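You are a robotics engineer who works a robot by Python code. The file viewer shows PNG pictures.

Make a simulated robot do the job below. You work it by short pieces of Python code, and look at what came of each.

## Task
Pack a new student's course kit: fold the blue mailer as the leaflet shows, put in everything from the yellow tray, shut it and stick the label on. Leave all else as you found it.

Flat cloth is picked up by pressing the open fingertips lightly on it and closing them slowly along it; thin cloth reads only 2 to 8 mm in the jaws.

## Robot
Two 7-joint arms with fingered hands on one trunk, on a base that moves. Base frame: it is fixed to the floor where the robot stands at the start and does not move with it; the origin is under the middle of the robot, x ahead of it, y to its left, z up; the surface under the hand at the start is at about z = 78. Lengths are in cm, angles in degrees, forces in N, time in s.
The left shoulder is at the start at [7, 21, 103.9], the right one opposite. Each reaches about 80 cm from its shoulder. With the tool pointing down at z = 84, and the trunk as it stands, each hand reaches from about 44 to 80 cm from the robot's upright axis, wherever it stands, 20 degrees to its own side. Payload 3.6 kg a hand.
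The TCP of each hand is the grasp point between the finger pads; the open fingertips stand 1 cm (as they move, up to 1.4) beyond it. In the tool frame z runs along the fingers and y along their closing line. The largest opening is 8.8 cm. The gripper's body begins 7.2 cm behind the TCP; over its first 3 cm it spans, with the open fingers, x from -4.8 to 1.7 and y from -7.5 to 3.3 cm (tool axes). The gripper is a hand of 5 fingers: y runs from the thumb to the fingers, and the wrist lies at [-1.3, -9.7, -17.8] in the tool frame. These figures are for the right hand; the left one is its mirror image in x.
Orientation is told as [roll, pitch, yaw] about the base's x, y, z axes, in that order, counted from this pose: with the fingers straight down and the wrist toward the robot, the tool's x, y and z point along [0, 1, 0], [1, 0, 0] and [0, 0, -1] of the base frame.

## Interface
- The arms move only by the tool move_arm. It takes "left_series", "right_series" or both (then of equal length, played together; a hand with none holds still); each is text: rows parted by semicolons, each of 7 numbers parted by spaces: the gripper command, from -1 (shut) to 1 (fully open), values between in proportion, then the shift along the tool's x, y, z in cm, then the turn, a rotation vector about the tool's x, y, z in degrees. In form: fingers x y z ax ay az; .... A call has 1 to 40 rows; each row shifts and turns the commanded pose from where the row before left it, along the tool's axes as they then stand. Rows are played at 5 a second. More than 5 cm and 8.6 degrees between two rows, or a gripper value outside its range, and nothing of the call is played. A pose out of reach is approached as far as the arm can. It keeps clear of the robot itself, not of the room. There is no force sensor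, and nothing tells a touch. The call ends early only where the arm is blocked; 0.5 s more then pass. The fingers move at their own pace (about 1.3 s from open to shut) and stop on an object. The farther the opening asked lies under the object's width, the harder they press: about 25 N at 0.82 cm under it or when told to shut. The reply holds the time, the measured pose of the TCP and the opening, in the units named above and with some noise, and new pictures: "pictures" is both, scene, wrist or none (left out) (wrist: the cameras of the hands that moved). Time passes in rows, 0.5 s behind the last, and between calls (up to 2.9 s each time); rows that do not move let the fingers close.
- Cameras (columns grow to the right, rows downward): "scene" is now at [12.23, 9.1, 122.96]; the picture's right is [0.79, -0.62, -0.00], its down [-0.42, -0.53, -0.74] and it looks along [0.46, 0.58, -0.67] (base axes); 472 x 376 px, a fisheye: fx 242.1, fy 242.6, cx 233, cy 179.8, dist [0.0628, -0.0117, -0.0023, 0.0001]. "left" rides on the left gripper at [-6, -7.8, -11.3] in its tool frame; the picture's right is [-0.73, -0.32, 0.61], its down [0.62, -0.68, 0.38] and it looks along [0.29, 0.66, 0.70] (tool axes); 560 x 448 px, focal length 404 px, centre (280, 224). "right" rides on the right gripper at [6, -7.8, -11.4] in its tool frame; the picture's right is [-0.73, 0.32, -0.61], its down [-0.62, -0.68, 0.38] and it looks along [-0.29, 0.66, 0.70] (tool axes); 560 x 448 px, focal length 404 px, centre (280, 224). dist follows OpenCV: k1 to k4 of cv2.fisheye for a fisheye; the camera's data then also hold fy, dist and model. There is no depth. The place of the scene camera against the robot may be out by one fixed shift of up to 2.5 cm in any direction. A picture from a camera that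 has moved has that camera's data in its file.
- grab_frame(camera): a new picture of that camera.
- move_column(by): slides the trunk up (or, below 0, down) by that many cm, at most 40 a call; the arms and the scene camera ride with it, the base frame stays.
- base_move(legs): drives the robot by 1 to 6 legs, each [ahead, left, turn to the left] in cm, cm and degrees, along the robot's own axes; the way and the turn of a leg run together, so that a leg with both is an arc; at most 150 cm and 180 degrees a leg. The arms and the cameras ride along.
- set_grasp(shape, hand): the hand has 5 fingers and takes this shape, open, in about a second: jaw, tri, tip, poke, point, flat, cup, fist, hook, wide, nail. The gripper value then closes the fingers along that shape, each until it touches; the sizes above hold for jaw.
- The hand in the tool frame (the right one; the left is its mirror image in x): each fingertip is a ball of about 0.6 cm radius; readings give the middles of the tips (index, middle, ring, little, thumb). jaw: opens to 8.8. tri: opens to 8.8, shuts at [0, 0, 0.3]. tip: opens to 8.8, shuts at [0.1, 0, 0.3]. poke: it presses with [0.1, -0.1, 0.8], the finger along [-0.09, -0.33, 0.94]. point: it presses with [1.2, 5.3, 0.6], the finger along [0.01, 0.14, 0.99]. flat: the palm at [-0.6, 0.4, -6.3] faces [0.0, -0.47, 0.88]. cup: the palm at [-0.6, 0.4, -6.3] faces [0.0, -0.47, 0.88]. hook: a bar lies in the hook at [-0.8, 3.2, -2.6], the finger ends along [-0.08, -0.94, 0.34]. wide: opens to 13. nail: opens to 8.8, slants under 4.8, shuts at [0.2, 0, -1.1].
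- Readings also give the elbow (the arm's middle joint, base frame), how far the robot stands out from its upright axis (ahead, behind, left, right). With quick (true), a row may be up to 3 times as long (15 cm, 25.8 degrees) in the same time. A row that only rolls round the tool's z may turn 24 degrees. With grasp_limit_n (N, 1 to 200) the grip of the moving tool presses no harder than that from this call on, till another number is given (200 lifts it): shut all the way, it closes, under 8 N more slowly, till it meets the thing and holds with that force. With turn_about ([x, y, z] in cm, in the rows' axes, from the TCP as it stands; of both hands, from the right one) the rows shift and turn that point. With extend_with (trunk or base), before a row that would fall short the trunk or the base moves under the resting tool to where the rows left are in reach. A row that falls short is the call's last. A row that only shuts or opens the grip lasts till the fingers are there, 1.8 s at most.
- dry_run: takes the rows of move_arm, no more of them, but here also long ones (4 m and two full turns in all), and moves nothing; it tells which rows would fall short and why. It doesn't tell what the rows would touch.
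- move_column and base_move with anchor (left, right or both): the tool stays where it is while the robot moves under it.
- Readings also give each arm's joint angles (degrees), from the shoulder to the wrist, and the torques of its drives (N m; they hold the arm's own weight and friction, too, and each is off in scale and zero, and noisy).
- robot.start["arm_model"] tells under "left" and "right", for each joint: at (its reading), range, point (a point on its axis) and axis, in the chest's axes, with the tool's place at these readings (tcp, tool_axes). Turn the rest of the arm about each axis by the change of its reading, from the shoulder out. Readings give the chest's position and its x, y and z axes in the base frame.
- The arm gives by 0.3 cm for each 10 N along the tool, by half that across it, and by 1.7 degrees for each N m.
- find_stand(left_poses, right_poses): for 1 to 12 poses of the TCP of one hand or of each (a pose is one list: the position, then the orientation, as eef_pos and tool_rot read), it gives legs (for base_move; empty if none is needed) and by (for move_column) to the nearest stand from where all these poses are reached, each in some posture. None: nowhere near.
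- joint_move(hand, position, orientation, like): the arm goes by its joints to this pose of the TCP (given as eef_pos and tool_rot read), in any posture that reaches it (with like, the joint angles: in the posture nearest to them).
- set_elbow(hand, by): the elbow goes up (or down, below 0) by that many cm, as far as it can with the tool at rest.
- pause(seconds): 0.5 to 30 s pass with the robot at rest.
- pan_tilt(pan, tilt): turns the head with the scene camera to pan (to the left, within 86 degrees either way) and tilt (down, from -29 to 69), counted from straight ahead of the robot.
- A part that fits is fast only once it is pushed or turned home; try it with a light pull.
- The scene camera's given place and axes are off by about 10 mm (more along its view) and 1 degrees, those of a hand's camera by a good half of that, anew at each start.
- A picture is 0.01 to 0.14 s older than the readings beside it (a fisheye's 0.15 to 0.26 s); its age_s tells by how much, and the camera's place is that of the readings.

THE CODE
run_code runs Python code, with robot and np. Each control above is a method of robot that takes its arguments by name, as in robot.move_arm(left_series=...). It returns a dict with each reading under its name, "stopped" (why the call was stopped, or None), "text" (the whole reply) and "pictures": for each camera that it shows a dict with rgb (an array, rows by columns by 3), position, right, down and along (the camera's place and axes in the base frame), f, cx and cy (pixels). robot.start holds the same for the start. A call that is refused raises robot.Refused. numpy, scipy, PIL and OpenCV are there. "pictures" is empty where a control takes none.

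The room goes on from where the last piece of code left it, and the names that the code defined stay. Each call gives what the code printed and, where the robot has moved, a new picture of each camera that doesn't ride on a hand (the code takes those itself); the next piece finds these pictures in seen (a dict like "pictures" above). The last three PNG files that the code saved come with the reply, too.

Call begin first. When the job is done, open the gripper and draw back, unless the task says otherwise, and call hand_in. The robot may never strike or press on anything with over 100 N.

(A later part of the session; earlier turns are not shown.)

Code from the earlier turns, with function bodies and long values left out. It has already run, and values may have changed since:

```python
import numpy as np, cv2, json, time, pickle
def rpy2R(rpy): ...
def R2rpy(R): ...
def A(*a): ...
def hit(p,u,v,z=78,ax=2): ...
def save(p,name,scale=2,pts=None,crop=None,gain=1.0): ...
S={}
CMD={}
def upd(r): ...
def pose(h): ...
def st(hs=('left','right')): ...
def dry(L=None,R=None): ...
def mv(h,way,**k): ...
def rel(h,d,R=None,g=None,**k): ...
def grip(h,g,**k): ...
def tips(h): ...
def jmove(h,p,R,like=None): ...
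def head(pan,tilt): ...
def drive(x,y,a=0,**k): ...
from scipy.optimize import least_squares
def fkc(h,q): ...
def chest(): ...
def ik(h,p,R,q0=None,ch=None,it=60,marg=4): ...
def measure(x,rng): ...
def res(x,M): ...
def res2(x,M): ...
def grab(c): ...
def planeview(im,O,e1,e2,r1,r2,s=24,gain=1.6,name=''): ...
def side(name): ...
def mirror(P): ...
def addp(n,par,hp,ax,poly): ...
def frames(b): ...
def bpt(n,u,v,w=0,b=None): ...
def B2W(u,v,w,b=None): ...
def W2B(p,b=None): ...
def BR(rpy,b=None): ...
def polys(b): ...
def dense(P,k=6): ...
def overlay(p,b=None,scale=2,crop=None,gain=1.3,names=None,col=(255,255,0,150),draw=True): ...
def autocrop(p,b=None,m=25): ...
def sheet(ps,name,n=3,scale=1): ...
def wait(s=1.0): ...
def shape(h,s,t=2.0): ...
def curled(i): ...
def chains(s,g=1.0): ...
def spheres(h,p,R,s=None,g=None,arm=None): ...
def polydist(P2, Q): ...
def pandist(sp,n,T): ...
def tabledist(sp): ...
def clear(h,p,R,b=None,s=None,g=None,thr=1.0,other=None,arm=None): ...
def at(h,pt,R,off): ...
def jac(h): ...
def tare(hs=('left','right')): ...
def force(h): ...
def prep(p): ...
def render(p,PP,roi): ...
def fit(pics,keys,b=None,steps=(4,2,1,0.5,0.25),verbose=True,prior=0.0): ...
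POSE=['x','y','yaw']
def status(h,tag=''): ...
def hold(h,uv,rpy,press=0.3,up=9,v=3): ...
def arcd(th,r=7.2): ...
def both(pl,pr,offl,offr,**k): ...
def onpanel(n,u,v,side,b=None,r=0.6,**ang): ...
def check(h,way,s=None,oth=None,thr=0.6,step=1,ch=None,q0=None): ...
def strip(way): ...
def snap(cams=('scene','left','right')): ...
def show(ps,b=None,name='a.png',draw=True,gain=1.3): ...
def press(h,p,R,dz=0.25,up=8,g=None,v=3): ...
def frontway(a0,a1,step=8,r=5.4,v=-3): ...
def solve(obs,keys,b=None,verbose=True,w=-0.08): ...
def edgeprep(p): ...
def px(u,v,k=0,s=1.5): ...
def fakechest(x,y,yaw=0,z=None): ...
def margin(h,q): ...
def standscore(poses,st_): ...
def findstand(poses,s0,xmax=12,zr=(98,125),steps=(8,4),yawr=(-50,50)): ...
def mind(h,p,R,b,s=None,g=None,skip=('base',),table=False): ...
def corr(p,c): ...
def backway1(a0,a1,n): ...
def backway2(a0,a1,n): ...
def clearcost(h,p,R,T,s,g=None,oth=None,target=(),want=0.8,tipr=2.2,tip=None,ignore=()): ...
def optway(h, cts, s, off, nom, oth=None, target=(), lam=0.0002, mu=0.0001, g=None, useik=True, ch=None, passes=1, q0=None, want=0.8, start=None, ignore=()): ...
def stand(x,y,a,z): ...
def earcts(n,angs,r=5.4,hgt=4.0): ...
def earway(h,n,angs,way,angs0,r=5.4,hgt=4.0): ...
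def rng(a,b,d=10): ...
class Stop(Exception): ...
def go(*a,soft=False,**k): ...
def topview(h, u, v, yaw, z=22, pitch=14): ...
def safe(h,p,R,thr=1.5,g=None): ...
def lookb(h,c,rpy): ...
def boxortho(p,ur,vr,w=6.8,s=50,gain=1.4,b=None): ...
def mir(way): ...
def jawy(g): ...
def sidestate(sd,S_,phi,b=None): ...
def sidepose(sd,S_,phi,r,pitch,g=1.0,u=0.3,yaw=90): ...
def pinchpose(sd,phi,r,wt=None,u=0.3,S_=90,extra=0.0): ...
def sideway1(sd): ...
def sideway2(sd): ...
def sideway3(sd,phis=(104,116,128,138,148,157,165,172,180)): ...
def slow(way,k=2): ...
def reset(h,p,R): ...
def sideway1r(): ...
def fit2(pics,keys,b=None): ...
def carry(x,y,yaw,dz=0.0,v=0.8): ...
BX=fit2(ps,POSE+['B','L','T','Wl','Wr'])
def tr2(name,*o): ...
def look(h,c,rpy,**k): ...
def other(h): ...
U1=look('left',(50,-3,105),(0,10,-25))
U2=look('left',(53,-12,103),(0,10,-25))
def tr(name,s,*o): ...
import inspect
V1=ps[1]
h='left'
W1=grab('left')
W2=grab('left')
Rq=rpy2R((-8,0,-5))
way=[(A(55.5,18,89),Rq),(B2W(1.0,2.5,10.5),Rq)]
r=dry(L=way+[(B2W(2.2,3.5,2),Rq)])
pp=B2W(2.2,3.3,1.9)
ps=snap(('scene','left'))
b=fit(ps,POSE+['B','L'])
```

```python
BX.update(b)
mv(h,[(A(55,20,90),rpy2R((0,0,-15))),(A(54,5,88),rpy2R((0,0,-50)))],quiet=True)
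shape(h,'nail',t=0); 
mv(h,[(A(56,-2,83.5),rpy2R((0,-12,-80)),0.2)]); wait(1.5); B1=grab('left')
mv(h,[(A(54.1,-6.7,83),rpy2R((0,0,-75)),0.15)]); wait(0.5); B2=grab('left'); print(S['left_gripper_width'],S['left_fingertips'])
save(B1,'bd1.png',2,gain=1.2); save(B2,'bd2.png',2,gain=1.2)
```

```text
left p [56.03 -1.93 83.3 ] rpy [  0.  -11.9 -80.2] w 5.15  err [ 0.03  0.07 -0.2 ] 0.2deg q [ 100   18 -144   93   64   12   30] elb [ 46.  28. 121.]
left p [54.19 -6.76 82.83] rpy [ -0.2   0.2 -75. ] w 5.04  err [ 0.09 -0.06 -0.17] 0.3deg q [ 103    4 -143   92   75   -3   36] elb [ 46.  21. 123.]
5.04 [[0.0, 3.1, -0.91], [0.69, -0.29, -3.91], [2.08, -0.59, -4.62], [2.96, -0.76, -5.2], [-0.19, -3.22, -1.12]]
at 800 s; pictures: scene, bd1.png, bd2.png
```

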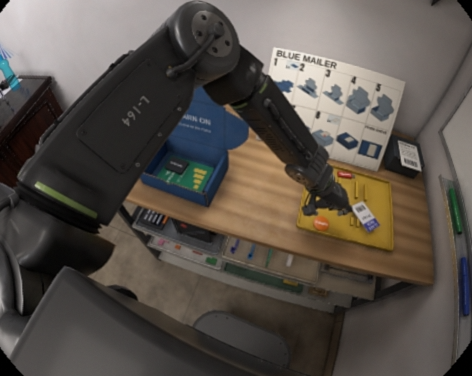

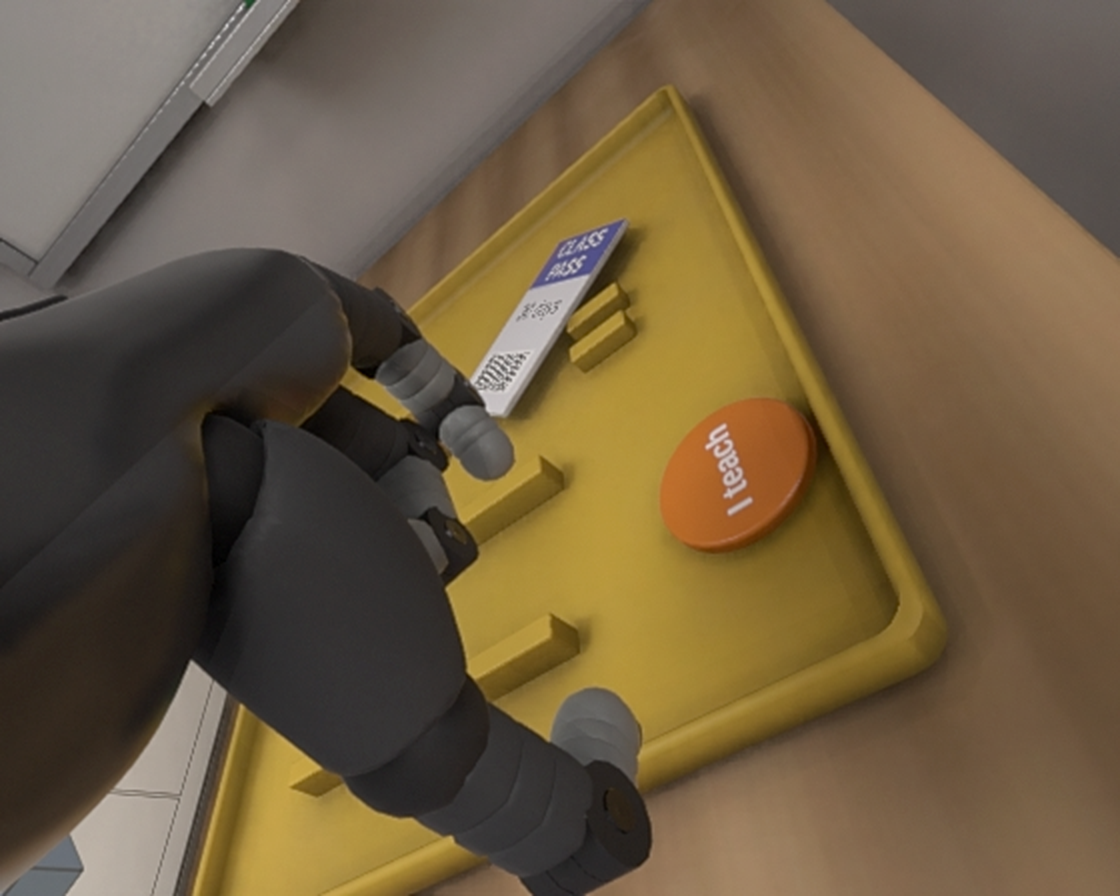

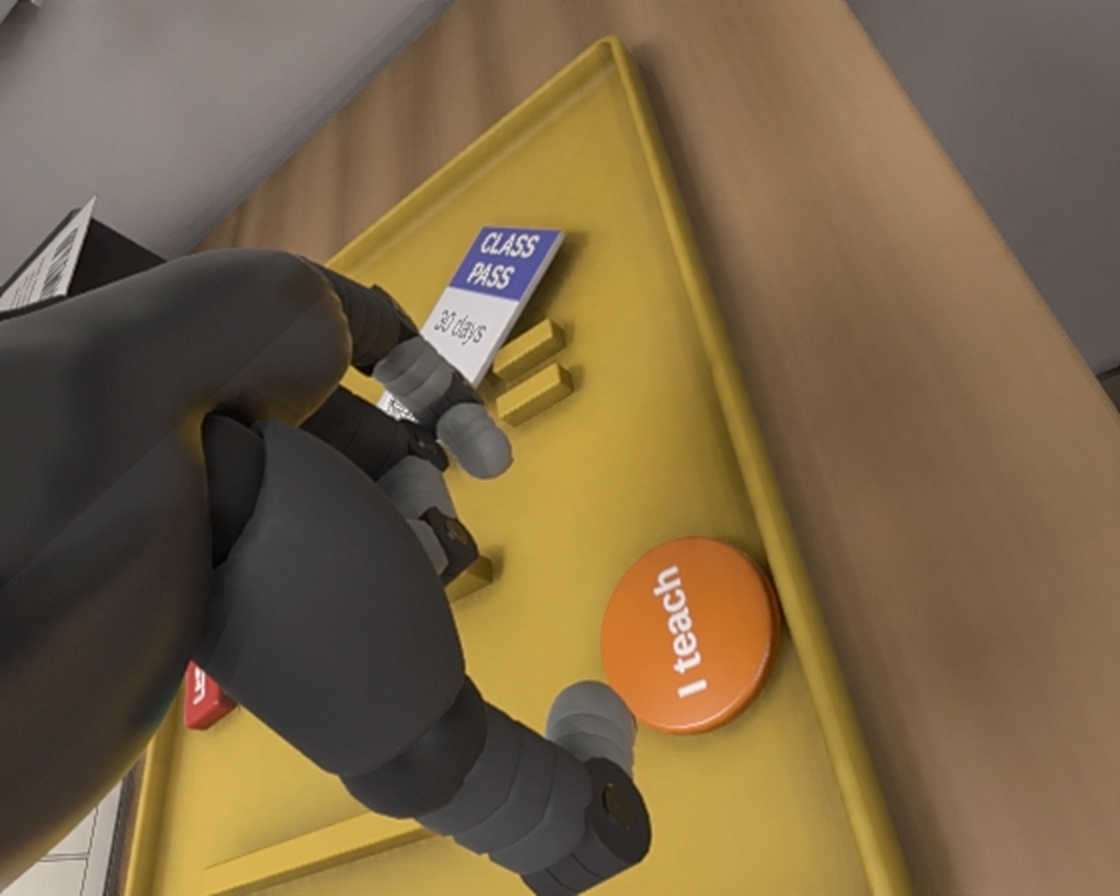

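```python
tr('badge c',2,(B1,738,474),(B2,691,635),(U1,1024,520))
tr('I',2,(B1,738,512),(B2,692,691),(U1,998,558))
def orange(p):
    f=p['rgb'].astype(float); m=((f[...,0]>140)&(f[...,1]<0.62*f[...,0])&(f[...,2]<0.45*f[...,0])&(f[...,1]>0.3*f[...,0])).astype(np.uint8)
    c,_=cv2.findContours(m,cv2.RETR_EXTERNAL,cv2.CHAIN_APPROX_NONE); c=max(c,key=cv2.contourArea); return c[:,0]+0.5
for p in (B1,B2,U1):
    c=orange(p)
    for z in (78.7,79.0):
        P=np.array([hit(p,u,v,z)[:2] for u,v in c]); M=np.c_[2*P,np.ones(len(P))]; s=np.linalg.lstsq(M,(P**2).sum(1),rcond=None)[0]
        print(z,s[:2],np.sqrt(s[2]+s[0]**2+s[1]**2).round(2))
tr('c4',2,(B1,627,220),(B2,562,230),(V1,846,270))
tr('c3',2,(B1,563,241),(B2,484,227),(V1,732,283),(U2,1106,217))
tr('c2',2,(B1,504,415),(V1,789,482),(W1,1043,275),(W2,881,832),(U2,838,472))
tr('c1',2,(V1,673,474),(W1,936,136),(W2,886,598),(U2,804,328))
```

```text
badge c [53.98 -6.67 78.44] [array([1.6, 0.8]), array([-3.1, -0.7]), array([1. , 0.6])]
I [54.09 -5.33 78.74] [array([ 2.5, -0.3]), array([-2.8,  0.4]), array([ 0.1, -0.2])]
78.7 [54.39 -6.86] 1.94
79.0 [54.26 -6.56] 1.9
78.7 [53.97 -6.65] 2.11
79.0 [53.82 -6.52] 2.07
78.7 [54.14 -6.73] 2.03
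79.0 [54.09 -6.69] 2.0
c4 [ 54.92 -20.22  79.31] [array([ 1.1, -0.3]), array([-1.1,  0.7]), array([-0.2, -0.3])]
c3 [ 58.48 -23.92  78.75] [array([-0.4, -0.4]), array([-1.2, -0.2]), array([1. , 2.4]), array([ 3.6, -1.6])]
c2 [ 61.29 -14.15  79.39] [array([0.4, 0.2]), array([-0.5,  0.7]), array([-2.6, -2.3]), array([0.6, 3.1]), array([1.4, 0.1])]
c1 [ 64.96 -18.09  78.65] [array([0.3, 1.1]), array([-1.6, -2.2]), array([-0.3,  1.7]), array([ 1.8, -0.5])]
at 800 s; pictures: none, as the robot has not moved
```

```python
Rg=rpy2R((0,0,-80))
pg=A(54.05,-6.68,78.0)
mv(h,(pg+A(0,0,2),Rg,0.22),v=1,quiet=True); wait(0.5); tare([h]); status(h)
for z in (0.6,0.3,0.05):
    mv(h,(pg+A(0,0,z),Rg),v=0.4,quiet=True); status(h)
print(tips(h)[[0,4]])
la=grab('left'); save(la,'bd3.png',2,gain=1.2)
```

```text
left p [54.1  -6.59 79.97] err [ 0.05  0.09 -0.03] F [-0. -0. -0.] idx [-0.03  3.3  -0.8 ] th [-0.01 -3.43 -0.89]
 left p [54.   -6.82 78.63] err [-0.05 -0.14  0.03] F [-1.   2.4  2.8] idx [-0.03  3.3  -0.8 ] th [-0.01 -3.43 -0.89]
 left p [53.99 -6.78 78.43] err [-0.06 -0.1   0.13] F [-0.9  1.3  5.3] idx [-0.02  3.25 -0.84] th [-0.01 -3.43 -0.89]
 left p [54.   -6.77 78.4 ] err [-0.05 -0.09  0.35] F [-0.3  0.9  9. ] idx [-0.06  3.34 -0.77] th [ 0.04 -3.36 -0.82]
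[[ 54.52 -10.07  79.17]
 [ 53.46  -3.46  79.22]]
at 804 s; pictures: scene, bd3.png
```

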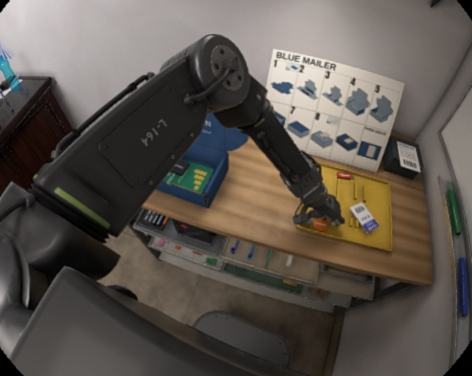

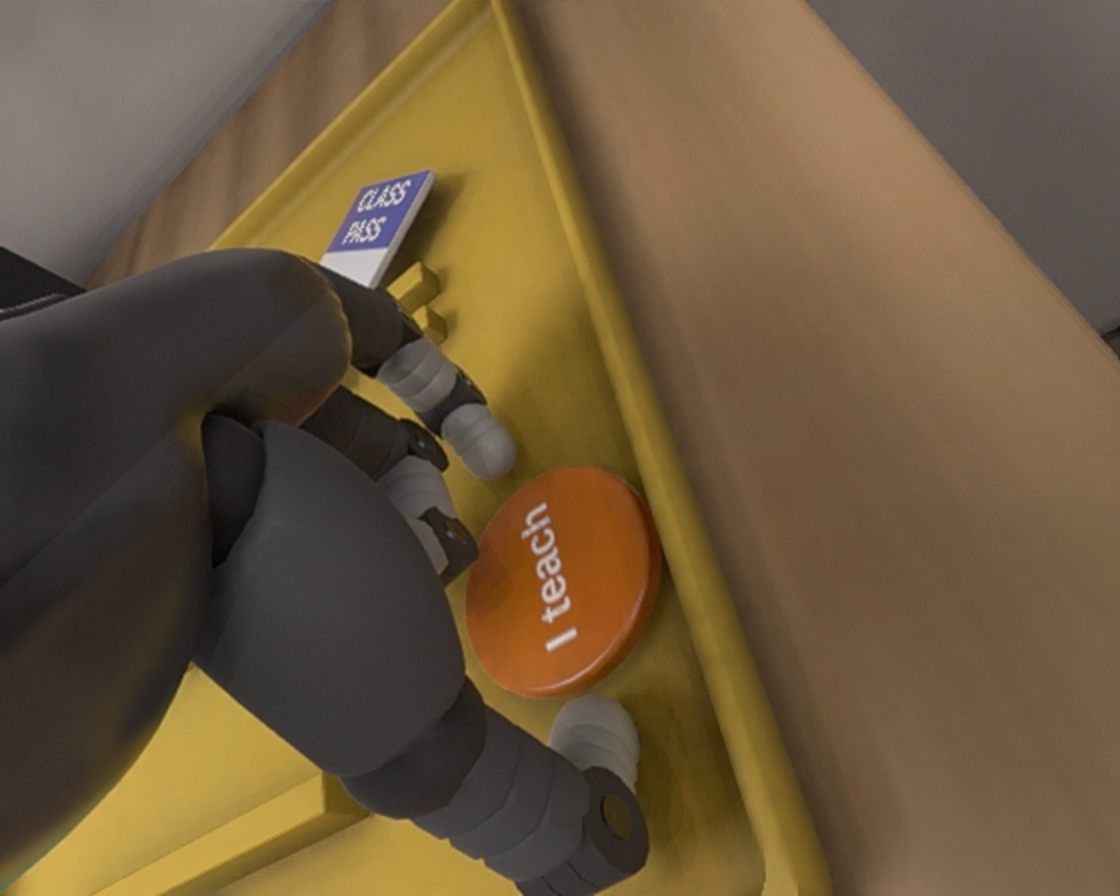

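```python
mv(h,(pg+A(0,0,0.1),Rg),quiet=True)
grip(h,-1,grasp_limit_n=5,quiet=True); wait(1.0); status(h); print(S['left_gripper_width'])
la=grab('left')
rel(h,(0,0,3.2),v=0.8,quiet=True); wait(0.5); print(S['left_gripper_width']); status(h)
lb=grab('left')
sheet([overlay(p,None,1.5,draw=False) for p in (la,lb)],'bd4.png',2)
```

```text
left p [53.95 -6.62 78.12] err [-0.1   0.06  0.02] F [-0.   1.1  2.9] idx [-0.16  2.5  -1.12] th [-0.01 -2.55 -1.11]
3.86
3.83
 left p [54.08 -6.74 81.2 ] err [ 0.03 -0.06 -0.1 ] F [-0.8  0.3  0.8] idx [-0.16  2.5  -1.12] th [-0.13 -2.62 -1.08]
at 808 s; pictures: scene, bd4.png
```

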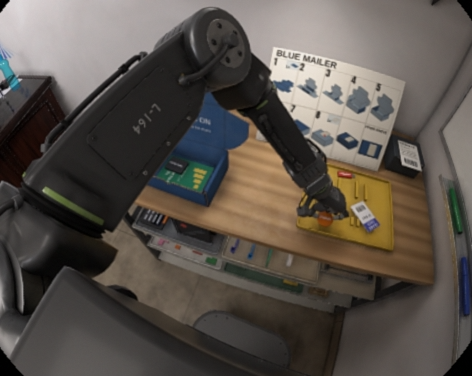

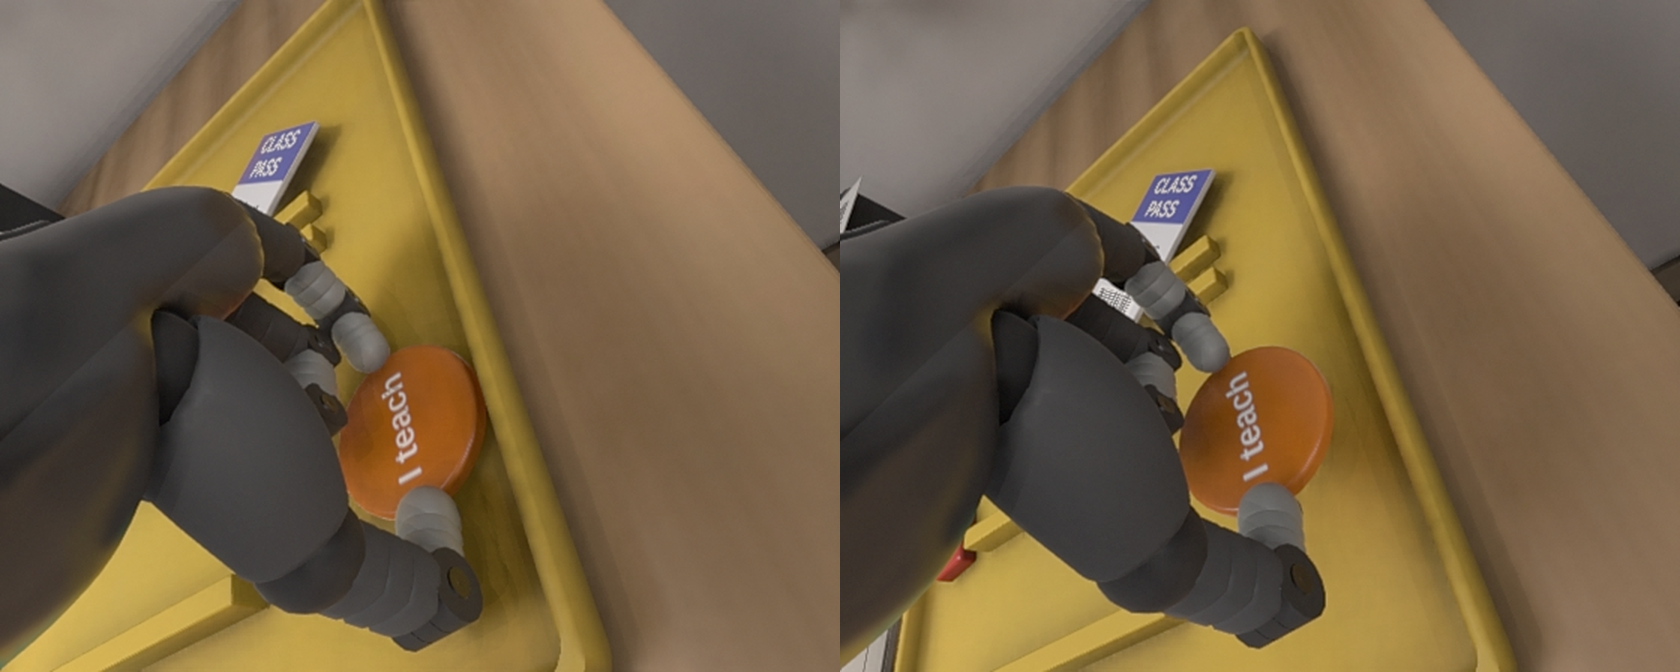

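```python
Rq=BR((0,0,-60))
pp=B2W(-2.6,-1.5,0.6)
print(clear(h,pp,Rq,None,'nail',0.2,1.5))
way=[(A(54,0,83),Rg),(A(53.5,13,86),rpy2R((0,0,-65))),(A(53.5,18,88),Rq),(B2W(-2.4,-1.5,9),Rq)]
r=dry(L=way+[(pp,Rq)])
if 'every row' in r['text']:
    mv(h,way,v=1.5,w=5); wait(0.5); print(S['left_gripper_width'])
    ps=snap(('scene','left'))
    sheet([overlay(ps[0],None,3,(90,60,370,290)),overlay(ps[1],None,1.5)],'bd5.png',2)
```

```text
{'base': 'index 1.0', 'F': 'thumb 1.5', 'table': 'index 1.2'}
left hand would fall short: row 2, 3 (row 2: joint 3, 7 at its end (1 is at the shoulder); short by 6.6 cm and 8.0 degrees; another posture of the arm reaches the last pose; with extend_with the robot looks for a place from which the rows are in reach)
left fingertips at the last pose, as now bent (base frame): [[41.0, 48.4, 79.9], [39.5, 50.9, 83.6], [40.3, 52.0, 84.2], [40.9, 52.8, 84.6], [37.2, 51.8, 79.9]]
at 808 s; pictures: scene
```

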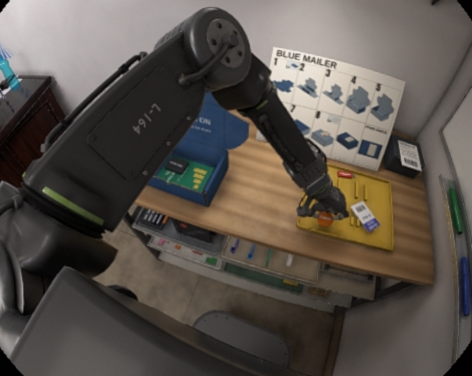

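```python
r=upd(robot.set_elbow(hand='left',by=-12)); st(['left'])
r=dry(L=way+[(pp,Rq)])
if 'every row' in r['text']:
    mv(h,way,v=1.5,w=5); wait(0.5); print(S['left_gripper_width'])
    ps=snap(('scene','left'))
    sheet([overlay(ps[0],None,3,(90,60,370,290)),overlay(ps[1],None,1.5)],'bd5.png',2)
```

```text
left p [54.09 -6.69 81.24] rpy [  0.    0.  -79.9] w 3.82  err [ 0.04 -0.01 -0.06] 0.1deg q [  97    8 -138   89  -71    7  172] elb [ 47.  23. 120.]
left hand would fall short: row 2, 3 (row 2: joint 3, 7 at its end (1 is at the shoulder); short by 6.6 cm and 8.0 degrees; another posture of the arm reaches the last pose; with extend_with the robot looks for a place from which the rows are in reach)
left fingertips at the last pose, as now bent (base frame): [[41.0, 48.4, 79.9], [39.5, 50.8, 83.6], [40.3, 52.0, 84.1], [40.9, 52.8, 84.6], [37.3, 51.9, 80.0]]
at 810 s; pictures: scene
```

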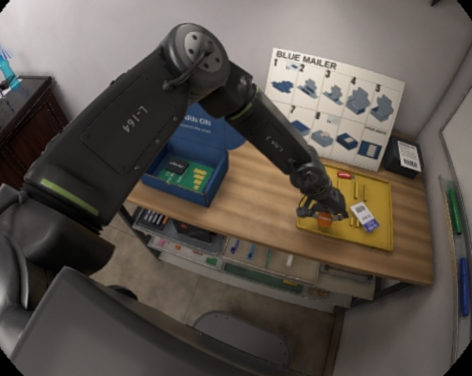

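```python
def jsim(h,q0,q1,n=8):
    cp,cR=chest()
    for t in np.linspace(0,1,n+1):
        pp_,RR,pts,_=fkc(h,np.array(q0)*(1-t)+np.array(q1)*t); print(round(t,2),(cR@pp_+cp).round(1),R2rpy(cR@RR).round())
rel(h,(0,0,5),v=1,soft=True); 
q0=np.array(S['left_joint angles']); qa=q0.copy(); qa[4]+=180; qa[5]*=-1; qa[6]-=180
pt=CMD[h][0]+A(0,0,1)
q1,ep,er,_=ik(h,pt,Rg,qa,it=14); print(q0.round(),q1.round(),ep,er)
jsim(h,q0,q1)
```

```text
left p [53.93 -6.58 86.28] rpy [  0.1   0.  -80. ] w 3.82  err [-0.12  0.1  -0.02] 0.1deg q [ 104   10 -136   94  -69   10  172] elb [ 46.  24. 123.]
[ 104.   10. -136.   94.  -69.   10.  172.] [ 104.   12. -134.   94.  112.  -12.  -10.] 2.040878629308206e-14 4.975040936204085e-14
0.0 [53.6 -6.8 86.2] [  0.   0. -80.]
0.12 [53.2 -8.  87. ] [ -1.  -4. -81.]
0.25 [53.5 -9.1 87.9] [ -1.  -8. -81.]
0.38 [54.4 -9.6 88.5] [  0. -10. -80.]
0.5 [55.4 -9.6 88.8] [  2. -10. -78.]
0.62 [56.2 -9.  88.6] [  4.  -9. -77.]
0.75 [56.3 -8.1 88.1] [  4.  -6. -76.]
0.88 [55.5 -7.2 87.6] [  3.  -2. -77.]
1.0 [54.  -6.7 87.3] [ -0.   0. -80.]
at 811 s; pictures: scene
```

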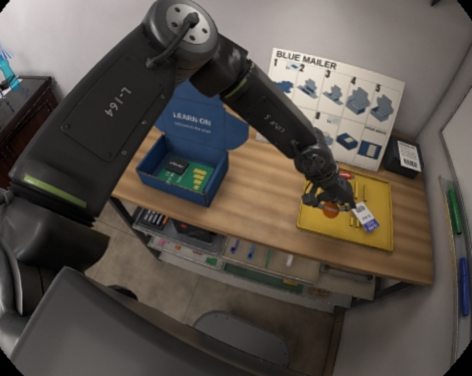

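```python
jmove(h,pt,Rg,like=q1); print(S['left_gripper_width'])
r=upd(robot.set_elbow(hand='left',by=-9)); st(['left'])
way=[(A(54,0,87),Rg),(A(53.5,13,87.5),rpy2R((0,0,-60))),(A(53.5,18,88),BR((0,0,-40))),(B2W(-2.0,-1.8,9),BR((0,0,-40)))]
Rq=BR((0,0,-40)); pp=B2W(-1.8,-2.0,0.6); print(clear(h,pp,Rq,None,'nail',0.2,1.5))
r=dry(L=way+[(pp,Rq)])
if 'every row' in r['text'] and S['left_gripper_width']>3:
    mv(h,way,v=1.5,w=5); wait(0.5); print(S['left_gripper_width'])
    ps=snap(('scene','left'))
    sheet([overlay(ps[0],None,3,(90,60,370,290)),overlay(ps[1],None,1.5)],'bd5.png',2)
```

```text
Traceback (most recent call last):
  File "code125", line 1, in <module>
    jmove(h,pt,Rg,like=q1); print(S['left_gripper_width'])
    ~~~~~^^^^^^^^^^^^^^^^^
Refused: it found no way there; nothing moved
at 811 s; pictures: scene
```

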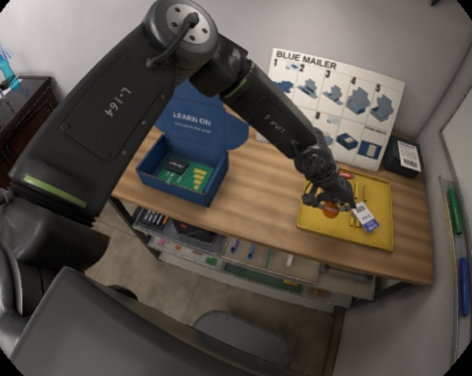

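```python
print(S['left_joint angles'])
cands=[]
for pt,rp in [(A(56,-6,89),(0,0,-70)),(A(57,-6,90),(0,0,-55))]:
    q1,ep,er,_=ik(h,pt,rpy2R(rp),A(85,25,-100,94,100,-42,-10),it=30); print(q1.round(),ep,er); jsim(h,q0,q1,4); cands.append((pt,rpy2R(rp),q1))
```

```text
[103.8, 9.8, -136.3, 94.2, -68.6, 9.5, 171.9]
[  82.   25. -100.   96.   74.  -40.   12.] 1.649718195029833e-14 2.0903077444142352e-14
0.0 [53.6 -6.8 86.2] [  0.   0. -80.]
0.25 [ 54.3 -13.   90.7] [ -0. -19. -78.]
0.5 [ 58.6 -13.6  93.1] [  4. -26. -68.]
0.75 [60.4 -9.8 91.3] [  7. -16. -62.]
1.0 [56. -6. 89.] [ -0.   0. -70.]
[  85.   24. -102.   99.   61.  -45.   38.] 9.441466109136565e-15 1.1141698096312486e-14
0.0 [53.6 -6.8 86.2] [  0.   0. -80.]
0.25 [ 53.9 -13.2  91. ] [ -3. -20. -76.]
0.5 [ 58.1 -14.2  94. ] [ -1. -28. -63.]
0.75 [ 60.5 -10.6  92.8] [  2. -19. -53.]
1.0 [57. -6. 90.] [ -0.   0. -55.]
at 811 s; pictures: none, as the robot has not moved
```

```python
ok=False
for c in cands:
    try: jmove(h,c[0],c[1],like=c[2]); ok=True; break
    except robot.Refused as e: print('refused',e)
print(S['left_gripper_width'])
if ok:
    way=[(A(53.5,13,88),rpy2R((0,0,-50))),(A(53.5,18,88),BR((0,0,-40))),(B2W(-2.0,-1.8,9),BR((0,0,-40)))]
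    Rq=BR((0,0,-40)); pp=B2W(-1.8,-2.0,0.6); print(clear(h,pp,Rq,None,'nail',0.2,1.5))
    r=dry(L=way+[(pp,Rq)])
    if 'every row' in r['text'] and S['left_gripper_width']>3:
        mv(h,way,v=1.5,w=5); wait(0.5); print(S['left_gripper_width'])
        ps=snap(('scene','left'))
        sheet([overlay(ps[0],None,3,(90,60,370,290)),overlay(ps[1],None,1.5)],'bd5.png',2)
```

```text
refused it found no way there; nothing moved
refused it found no way there; nothing moved
3.82
at 811 s; pictures: scene
```

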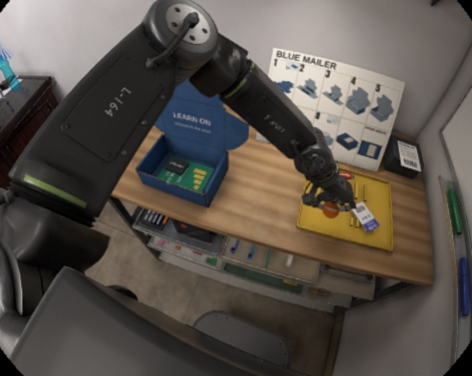

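```python
mv(h,(A(55,-7,91),rpy2R((0,0,-100))),v=1.5,w=5,soft=True)
ok=False
for pt,rp in [(A(56,-6,93),(0,0,-75)),(A(57,-6,94),(0,0,-55))]:
    q1,ep,er,_=ik(h,pt,rpy2R(rp),A(85,25,-100,94,100,-42,-10),it=30)
    print(q1.round()); jsim(h,S['left_joint angles'],q1,4)
    try: jmove(h,pt,rpy2R(rp),like=q1); ok=True; break
    except robot.Refused as e: print('refused',e)
print(S['left_gripper_width'])
```

```text
left p [54.76 -7.01 90.99] rpy [   0.    -0.2 -100.1] w 2.83  err [-0.24 -0.01 -0.01] 0.2deg q [  93   18 -112   86  -58   39  135] elb [ 46.  27. 119.]
[ 85.  26. -98.  96.  84. -44.   2.]
0.0 [54.6 -7.1 90.9] [   0.   -0. -100.]
0.25 [ 55.4 -14.5  97.9] [  6. -28. -97.]
0.5 [ 60.9 -15.  101.1] [ 10. -37. -81.]
0.75 [ 62.8 -10.9  97.5] [  9. -23. -67.]
1.0 [56. -6. 93.] [  0.   0. -75.]
left p [56.01 -6.05 92.96] rpy [ -0.   -0.1 -75. ] w 0.0  err [0. 0. 0.] 0.0deg q [ 84  26 -95  97  82 -46   3] elb [ 45.  31. 114.]
0.0
at 816 s; pictures: scene
```

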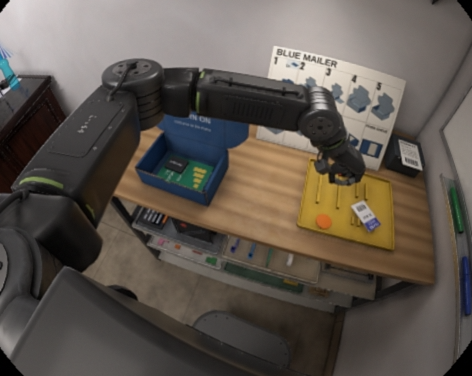

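```python
mv(h,[(A(57,-3,84),rpy2R((0,-12,-75)),0.2)]); wait(0.5); B3=grab('left')
mv(h,[(A(55.5,-6.7,83),rpy2R((0,0,-70)),0.2)]); wait(0.5); B4=grab('left')
save(B3,'bd6.png',2,gain=1.2); save(B4,'bd7.png',2,gain=1.2)
```

```text
left p [56.94 -2.63 83.91] rpy [  0.1 -11.7 -75.2] w 5.15  err [-0.06  0.37 -0.09] 0.4deg q [ 70  33 -96  94  80 -26 -12] elb [ 42.  35. 108.]
left p [55.57 -6.73 83.16] rpy [ -0.2   0.3 -69.6] w 5.15  err [ 0.07 -0.03  0.16] 0.5deg q [ 72  22 -98  91  66 -40  12] elb [ 44.  30. 109.]
at 819 s; pictures: scene, bd6.png, bd7.png
```

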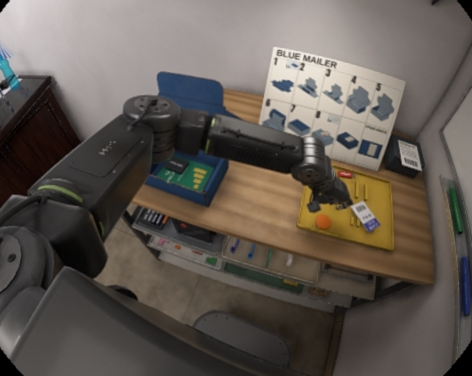

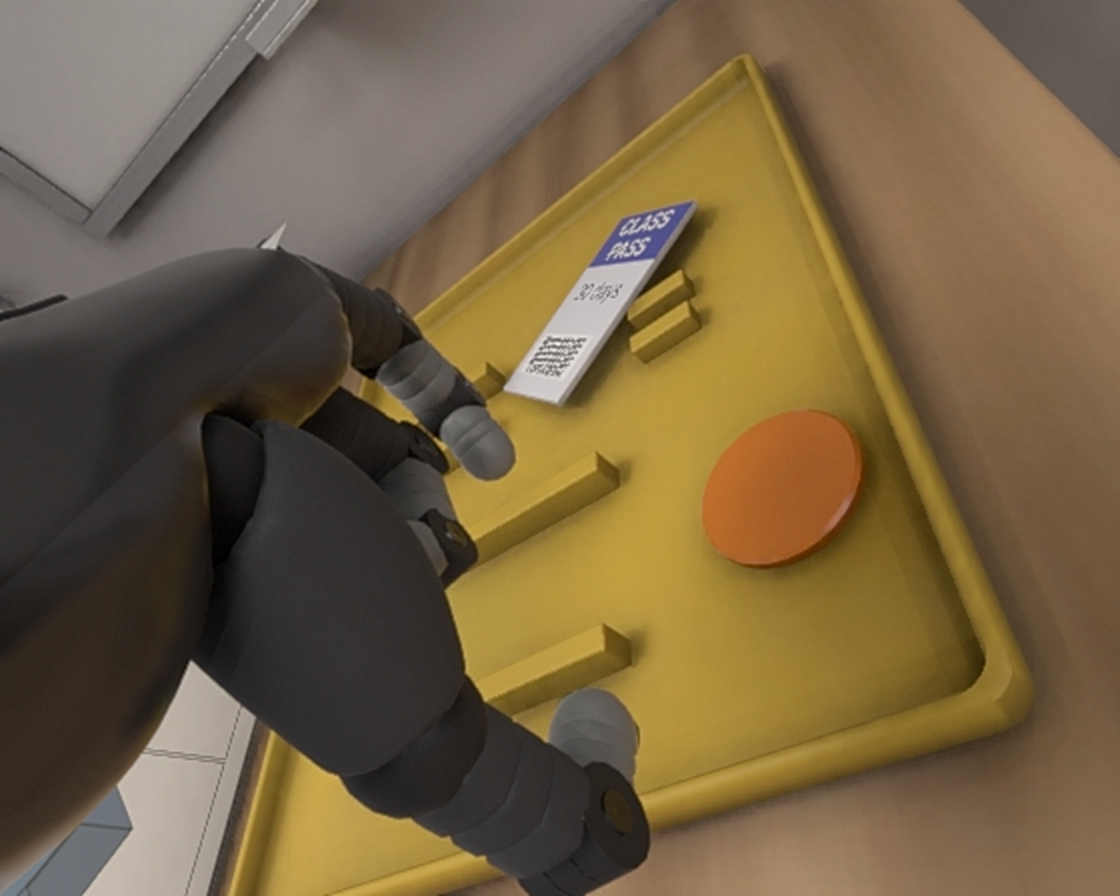

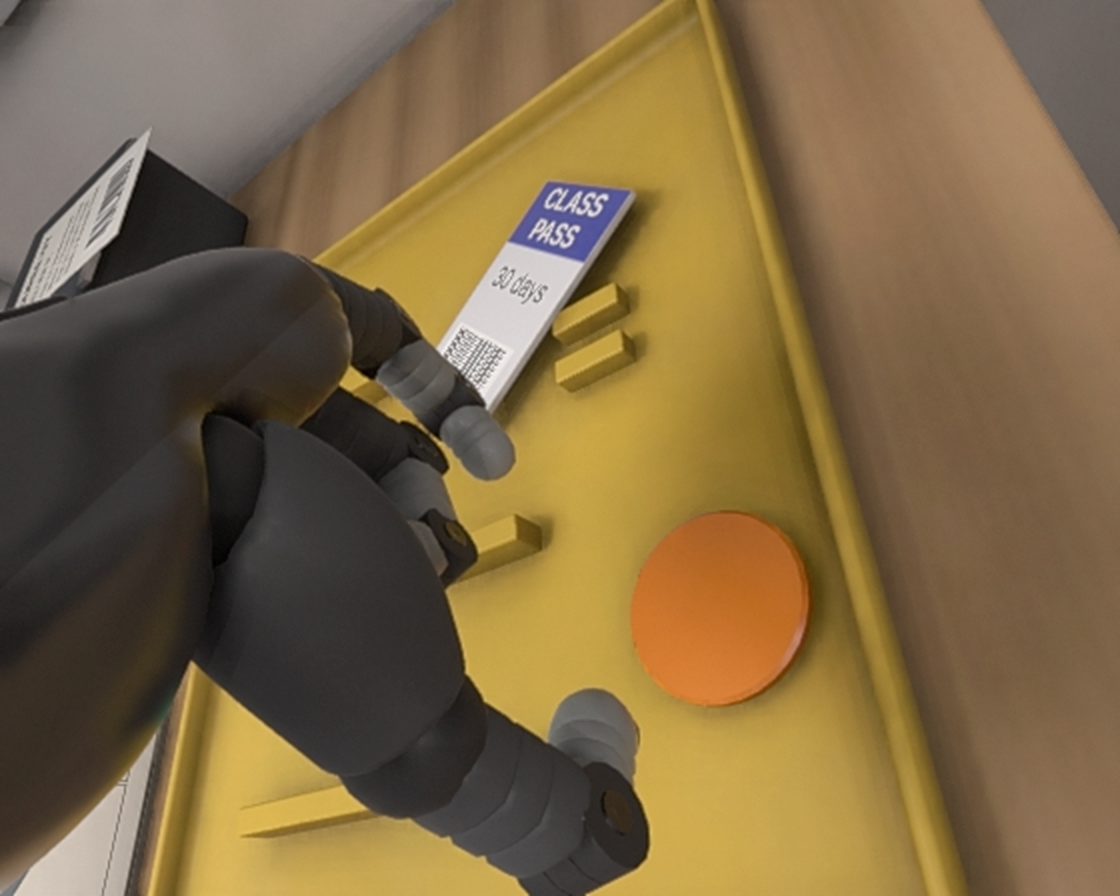

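```python
for p in (B3,B4):
    c=orange(p)
    for z in (78.8,79.1):
        P=np.array([hit(p,u,v,z)[:2] for u,v in c]); M=np.c_[2*P,np.ones(len(P))]; s=np.linalg.lstsq(M,(P**2).sum(1),rcond=None)[0]
        print(z,s[:2],np.sqrt(s[2]+s[0]**2+s[1]**2).round(2))
tr('badge c',2,(B3,783,488),(B4,720,608))
shape(h,'tri',t=1.0)
Rg=rpy2R((0,0,-75))
mv(h,(A(54.5,-6.9,81),Rg,0.25),v=1); wait(1.0); print(S['left_gripper_width'],tips(h)[[0,1,4]])
B5=grab('left'); c=orange(B5)
for z in (78.8,79.1):
    P=np.array([hit(B5,u,v,z)[:2] for u,v in c]); M=np.c_[2*P,np.ones(len(P))]; s=np.linalg.lstsq(M,(P**2).sum(1),rcond=None)[0]; print(z,s[:2])
save(B5,'bd8.png',2,gain=1.2)
```

```text
78.8 [54.74 -7.22] 2.1
79.1 [54.61 -6.95] 2.06
78.8 [54.6  -7.13] 2.11
79.1 [54.45 -7.  ] 2.07
badge c [54.54 -7.08 78.66] [array([ 1., -0.]), array([-1.1,  0. ])]
left p [54.51 -6.95 80.99] rpy [ -0.2   0.4 -75. ] w 5.33  err [ 0.01 -0.05 -0.01] 0.4deg q [ 71  22 -99  89  70 -38   3] elb [ 44.  29. 108.]
5.43 [[ 54.71 -10.31  80.62]
 [ 56.22 -10.09  80.67]
 [ 53.61  -3.66  80.84]]
78.8 [54.63 -6.76]
79.1 [54.46 -6.62]
at 823 s; pictures: scene, bd8.png
```

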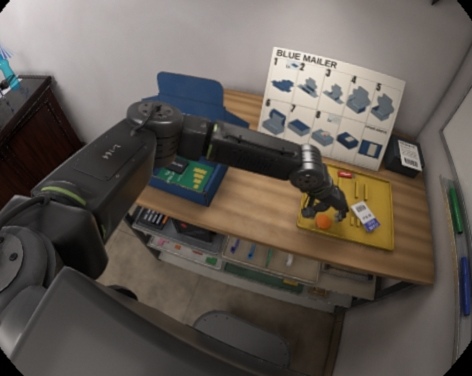

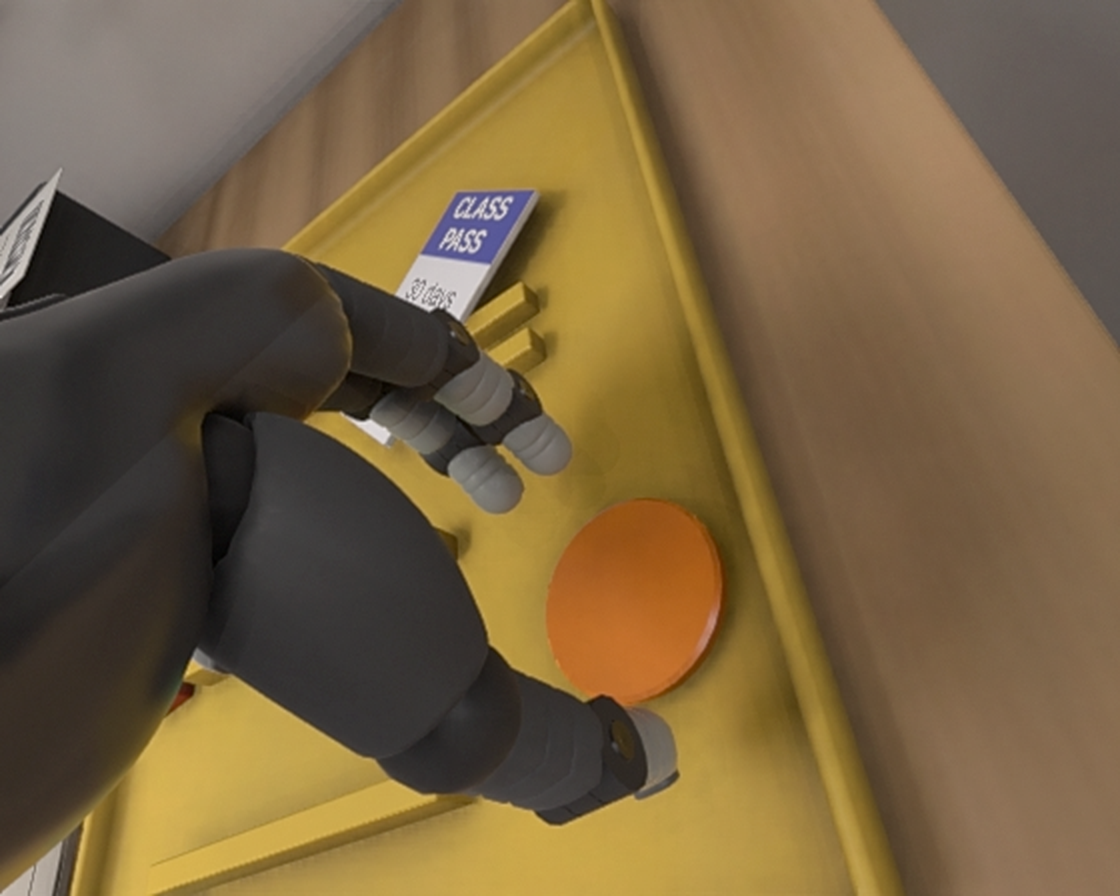

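```python
pg=A(54.55,-6.9,79.35)
tare([h])
for z in (0.4,0.15,0.0):
    mv(h,(pg+A(0,0,z),Rg),v=0.4,quiet=True); status(h)
print(tips(h)[[0,1,4]])
grip(h,-1,grasp_limit_n=7,quiet=True); wait(1.2); status(h); print(S['left_gripper_width'],tips(h)[[0,1,4]])
la=grab('left')
rel(h,(0,0,1.6),v=0.4,quiet=True); wait(1.0); print(S['left_gripper_width']); status(h)
lb=grab('left')
sheet([overlay(p,None,1.5,draw=False) for p in (la,lb)],'bd9.png',2)
```

```text
left p [54.5  -6.9  79.92] err [-0.05  0.    0.17] F [ 0.6 -0.2  0.5] idx [-0.66  3.31  0.35] th [ 0.   -3.39  0.17]
 left p [54.6  -6.83 79.53] err [0.05 0.07 0.03] F [-0.3  1.7  1.9] idx [-0.66  3.31  0.35] th [ 0.   -3.39  0.17]
 left p [54.57 -6.87 79.51] err [0.02 0.03 0.16] F [ 1.5 -0.5  1.5] idx [-0.66  3.31  0.35] th [ 0.   -3.39  0.17]
[[ 54.79 -10.24  79.16]
 [ 56.18  -9.84  79.18]
 [ 53.69  -3.6   79.35]]
 left p [54.57 -6.87 79.51] err [0.02 0.03 0.16] F [-1.   0.8  4.1] idx [-0.77  2.31  0.33] th [ 0.03 -2.57  0.28]
3.61 [[54.42 -9.3  79.17]
 [55.82 -8.79 79.18]
 [53.93 -4.38 79.25]]
0.0
 left p [54.63 -6.72 80.94] err [ 0.08  0.18 -0.01] F [0.1 0.6 0.5] idx [-0.74  0.19  0.3 ] th [-0.01 -0.34  0.24]
at 831 s; pictures: scene, bd9.png
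```

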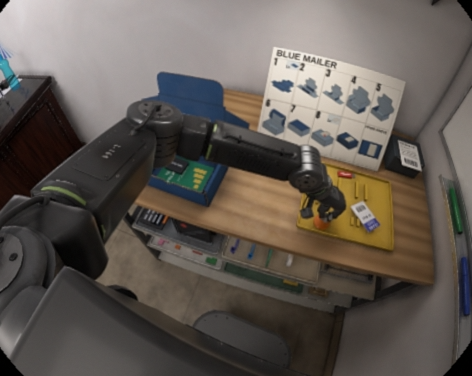

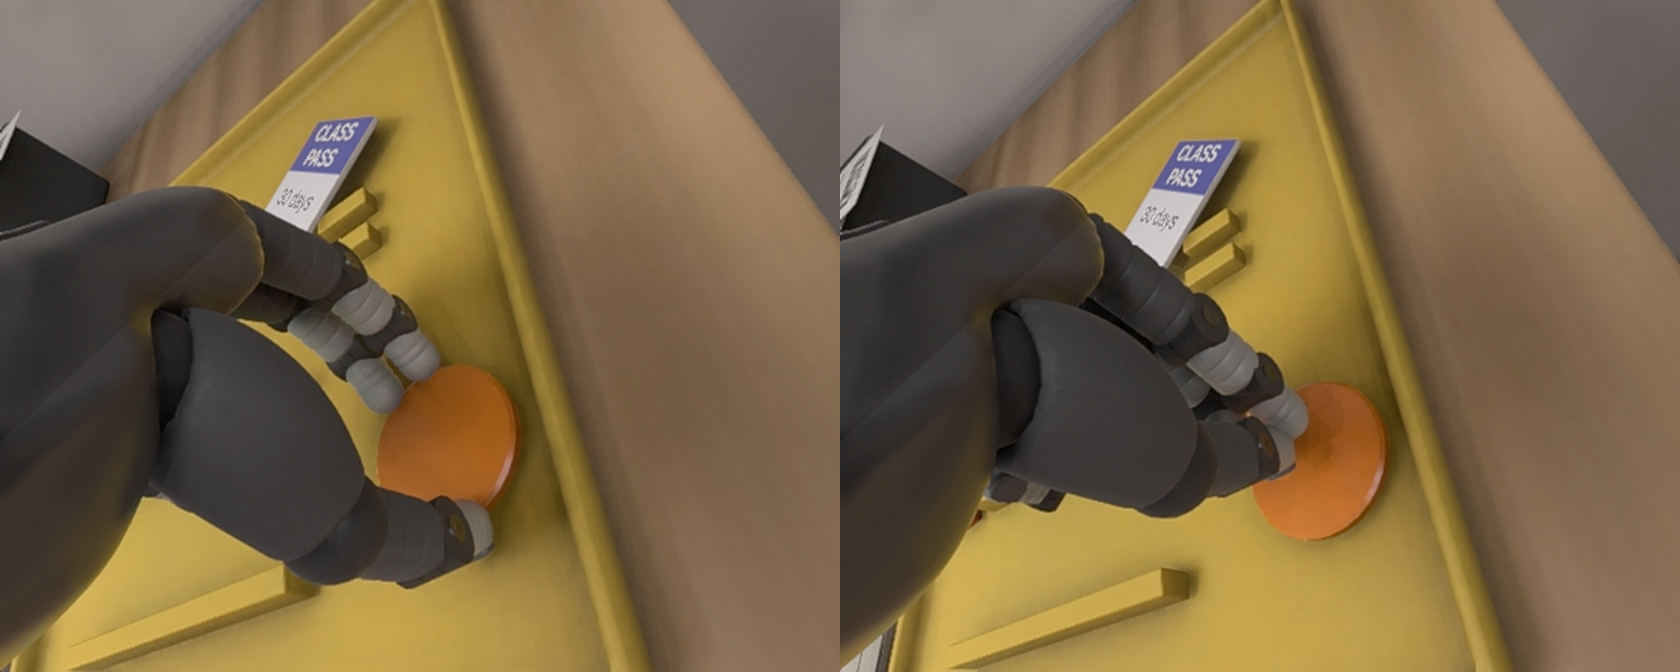

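```python
rel(h,(0,0,1),g=0.25,quiet=True); wait(1.2)
def circ(p,z=78.8):
    c=orange(p); P=np.array([hit(p,u,v,z)[:2] for u,v in c])
    f=lambda x:np.linalg.norm(P-x,axis=1)-2.12
    return least_squares(f,P.mean(0),loss='cauchy',f_scale=0.05).x
B6=grab('left'); c=circ(B6); print(c)
Rg=rpy2R((0,-1.2,-75)); pg=A(c[0],c[1],79.35)
mv(h,(pg+A(0,0,0.8),Rg),v=0.6,quiet=True); tare([h])
for z in (0.1,-0.1,-0.3,-0.45):
    mv(h,(pg+A(0,0,z),Rg),v=0.4,quiet=True); status(h)
print(tips(h)[[0,1,4]])
```

```text
[54.41 -6.44]
 left p [54.43 -6.46 79.44] err [ 0.02 -0.02 -0.01] F [-1.2  2.9  3.1] idx [-0.76  3.38  0.3 ] th [ 0.05 -3.47  0.17]
 left p [54.4  -6.45 79.42] err [-0.01 -0.01  0.17] F [-0.8  2.8  6.9] idx [-0.76  3.38  0.3 ] th [ 0.05 -3.47  0.17]
 left p [54.4  -6.5  79.44] err [-0.01 -0.06  0.39] F [-1.5  1.6 11.6] idx [-0.76  3.38  0.3 ] th [-0.02 -3.37  0.35]
 left p [54.42 -6.28 79.42] err [0.01 0.16 0.52] F [-1.5  2.7 12.2] idx [-0.71  3.16  0.29] th [ 0.04 -3.32  0.22]
[[54.55 -9.52 79.16]
 [55.97 -9.29 79.2 ]
 [53.61 -3.06 79.17]]
at 837 s; pictures: scene
```

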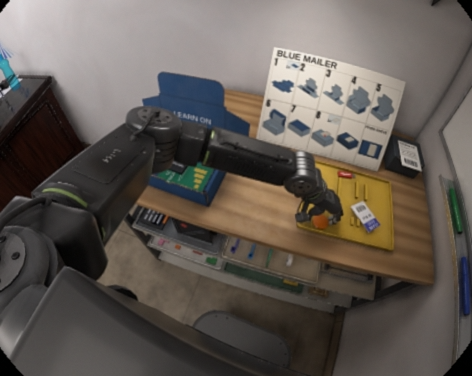

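```python
rel(h,(0,0,3),v=0.8,quiet=True)
shape(h,'nail',t=1.0)
Rg=rpy2R((0,0,-60))
mv(h,(A(54.4,-6.5,80.3),Rg,0.22),v=1,quiet=True); wait(1.2)
B7=grab('left'); c=circ(B7,78.85); print(c)
pg=A(c[0],c[1],78.1)
mv(h,(pg+A(0,0,0.9),Rg),v=0.6,quiet=True); tare([h]); mv(h,(pg,Rg),v=0.4,quiet=True); status(h)
Rq=BR((0,0,-40)); pp=B2W(-1.8,-2.0,0.6)
way=[(A(54,-3,81.5),Rg),(A(53.5,12,82.5),rpy2R((0,0,-50))),(A(53.5,16.5,86.5),Rq),(B2W(-2.0,-1.8,8.5),Rq)]
r=dry(L=way+[(pp,Rq)])
B8=grab('left'); print(circ(B8,78.85),pose(h)[0]); save(B8,'bd10.png',2,gain=1.2)
```

```text
[54.41 -4.83]
 left p [54.52 -4.78 78.56] err [0.11 0.06 0.46] F [-1.3  0.9  6.2] idx [-0.1   3.33 -0.71] th [-0.04 -3.46 -0.83]
every row is in reach
left fingertips at the last pose, as now bent (base frame): [[43.2, 48.8, 79.6], [40.2, 50.8, 82.9], [40.4, 52.2, 83.6], [40.8, 53.1, 84.1], [37.0, 51.3, 79.7]]
Traceback (most recent call last):
  File "code133", line 11, in <module>
    B8=grab('left'); print(circ(B8,78.85),pose(h)[0]); save(B8,'bd10.png',2,gain=1.2)
                           ~~~~^^^^^^^^^^
  File "code132", line 3, in circ
    c=orange(p); P=np.array([hit(p,u,v,z)[:2] for u,v in c])
  File "code119", line 5, in orange
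    c,_=cv2.findContours(m,cv2.RETR_EXTERNAL,cv2.CHAIN_APPROX_NONE); c=max(c,key=cv2.contourArea); return c[:,0]+0.5
                                                                       ~~~^^^^^^^^^^^^^^^^^^^^^^^
ValueError: max() iterable argument is empty
at 845 s; pictures: scene
```

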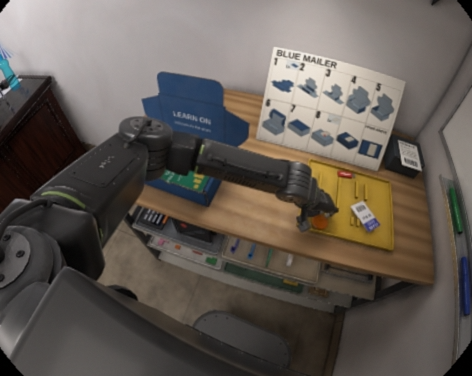

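```python
rel(h,(0,0,2),v=0.6,quiet=True)
sheet([overlay(p,None,1.5,draw=False) for p in (B7,B8)],'bd11.png',2)
print(B7['rgb'][300,310],B8['rgb'][290,290],B8['rgb'][200,300])
```

```text
[133  65  14] [115  54   7] [105  78  27]
at 847 s; pictures: scene, bd11.png
```

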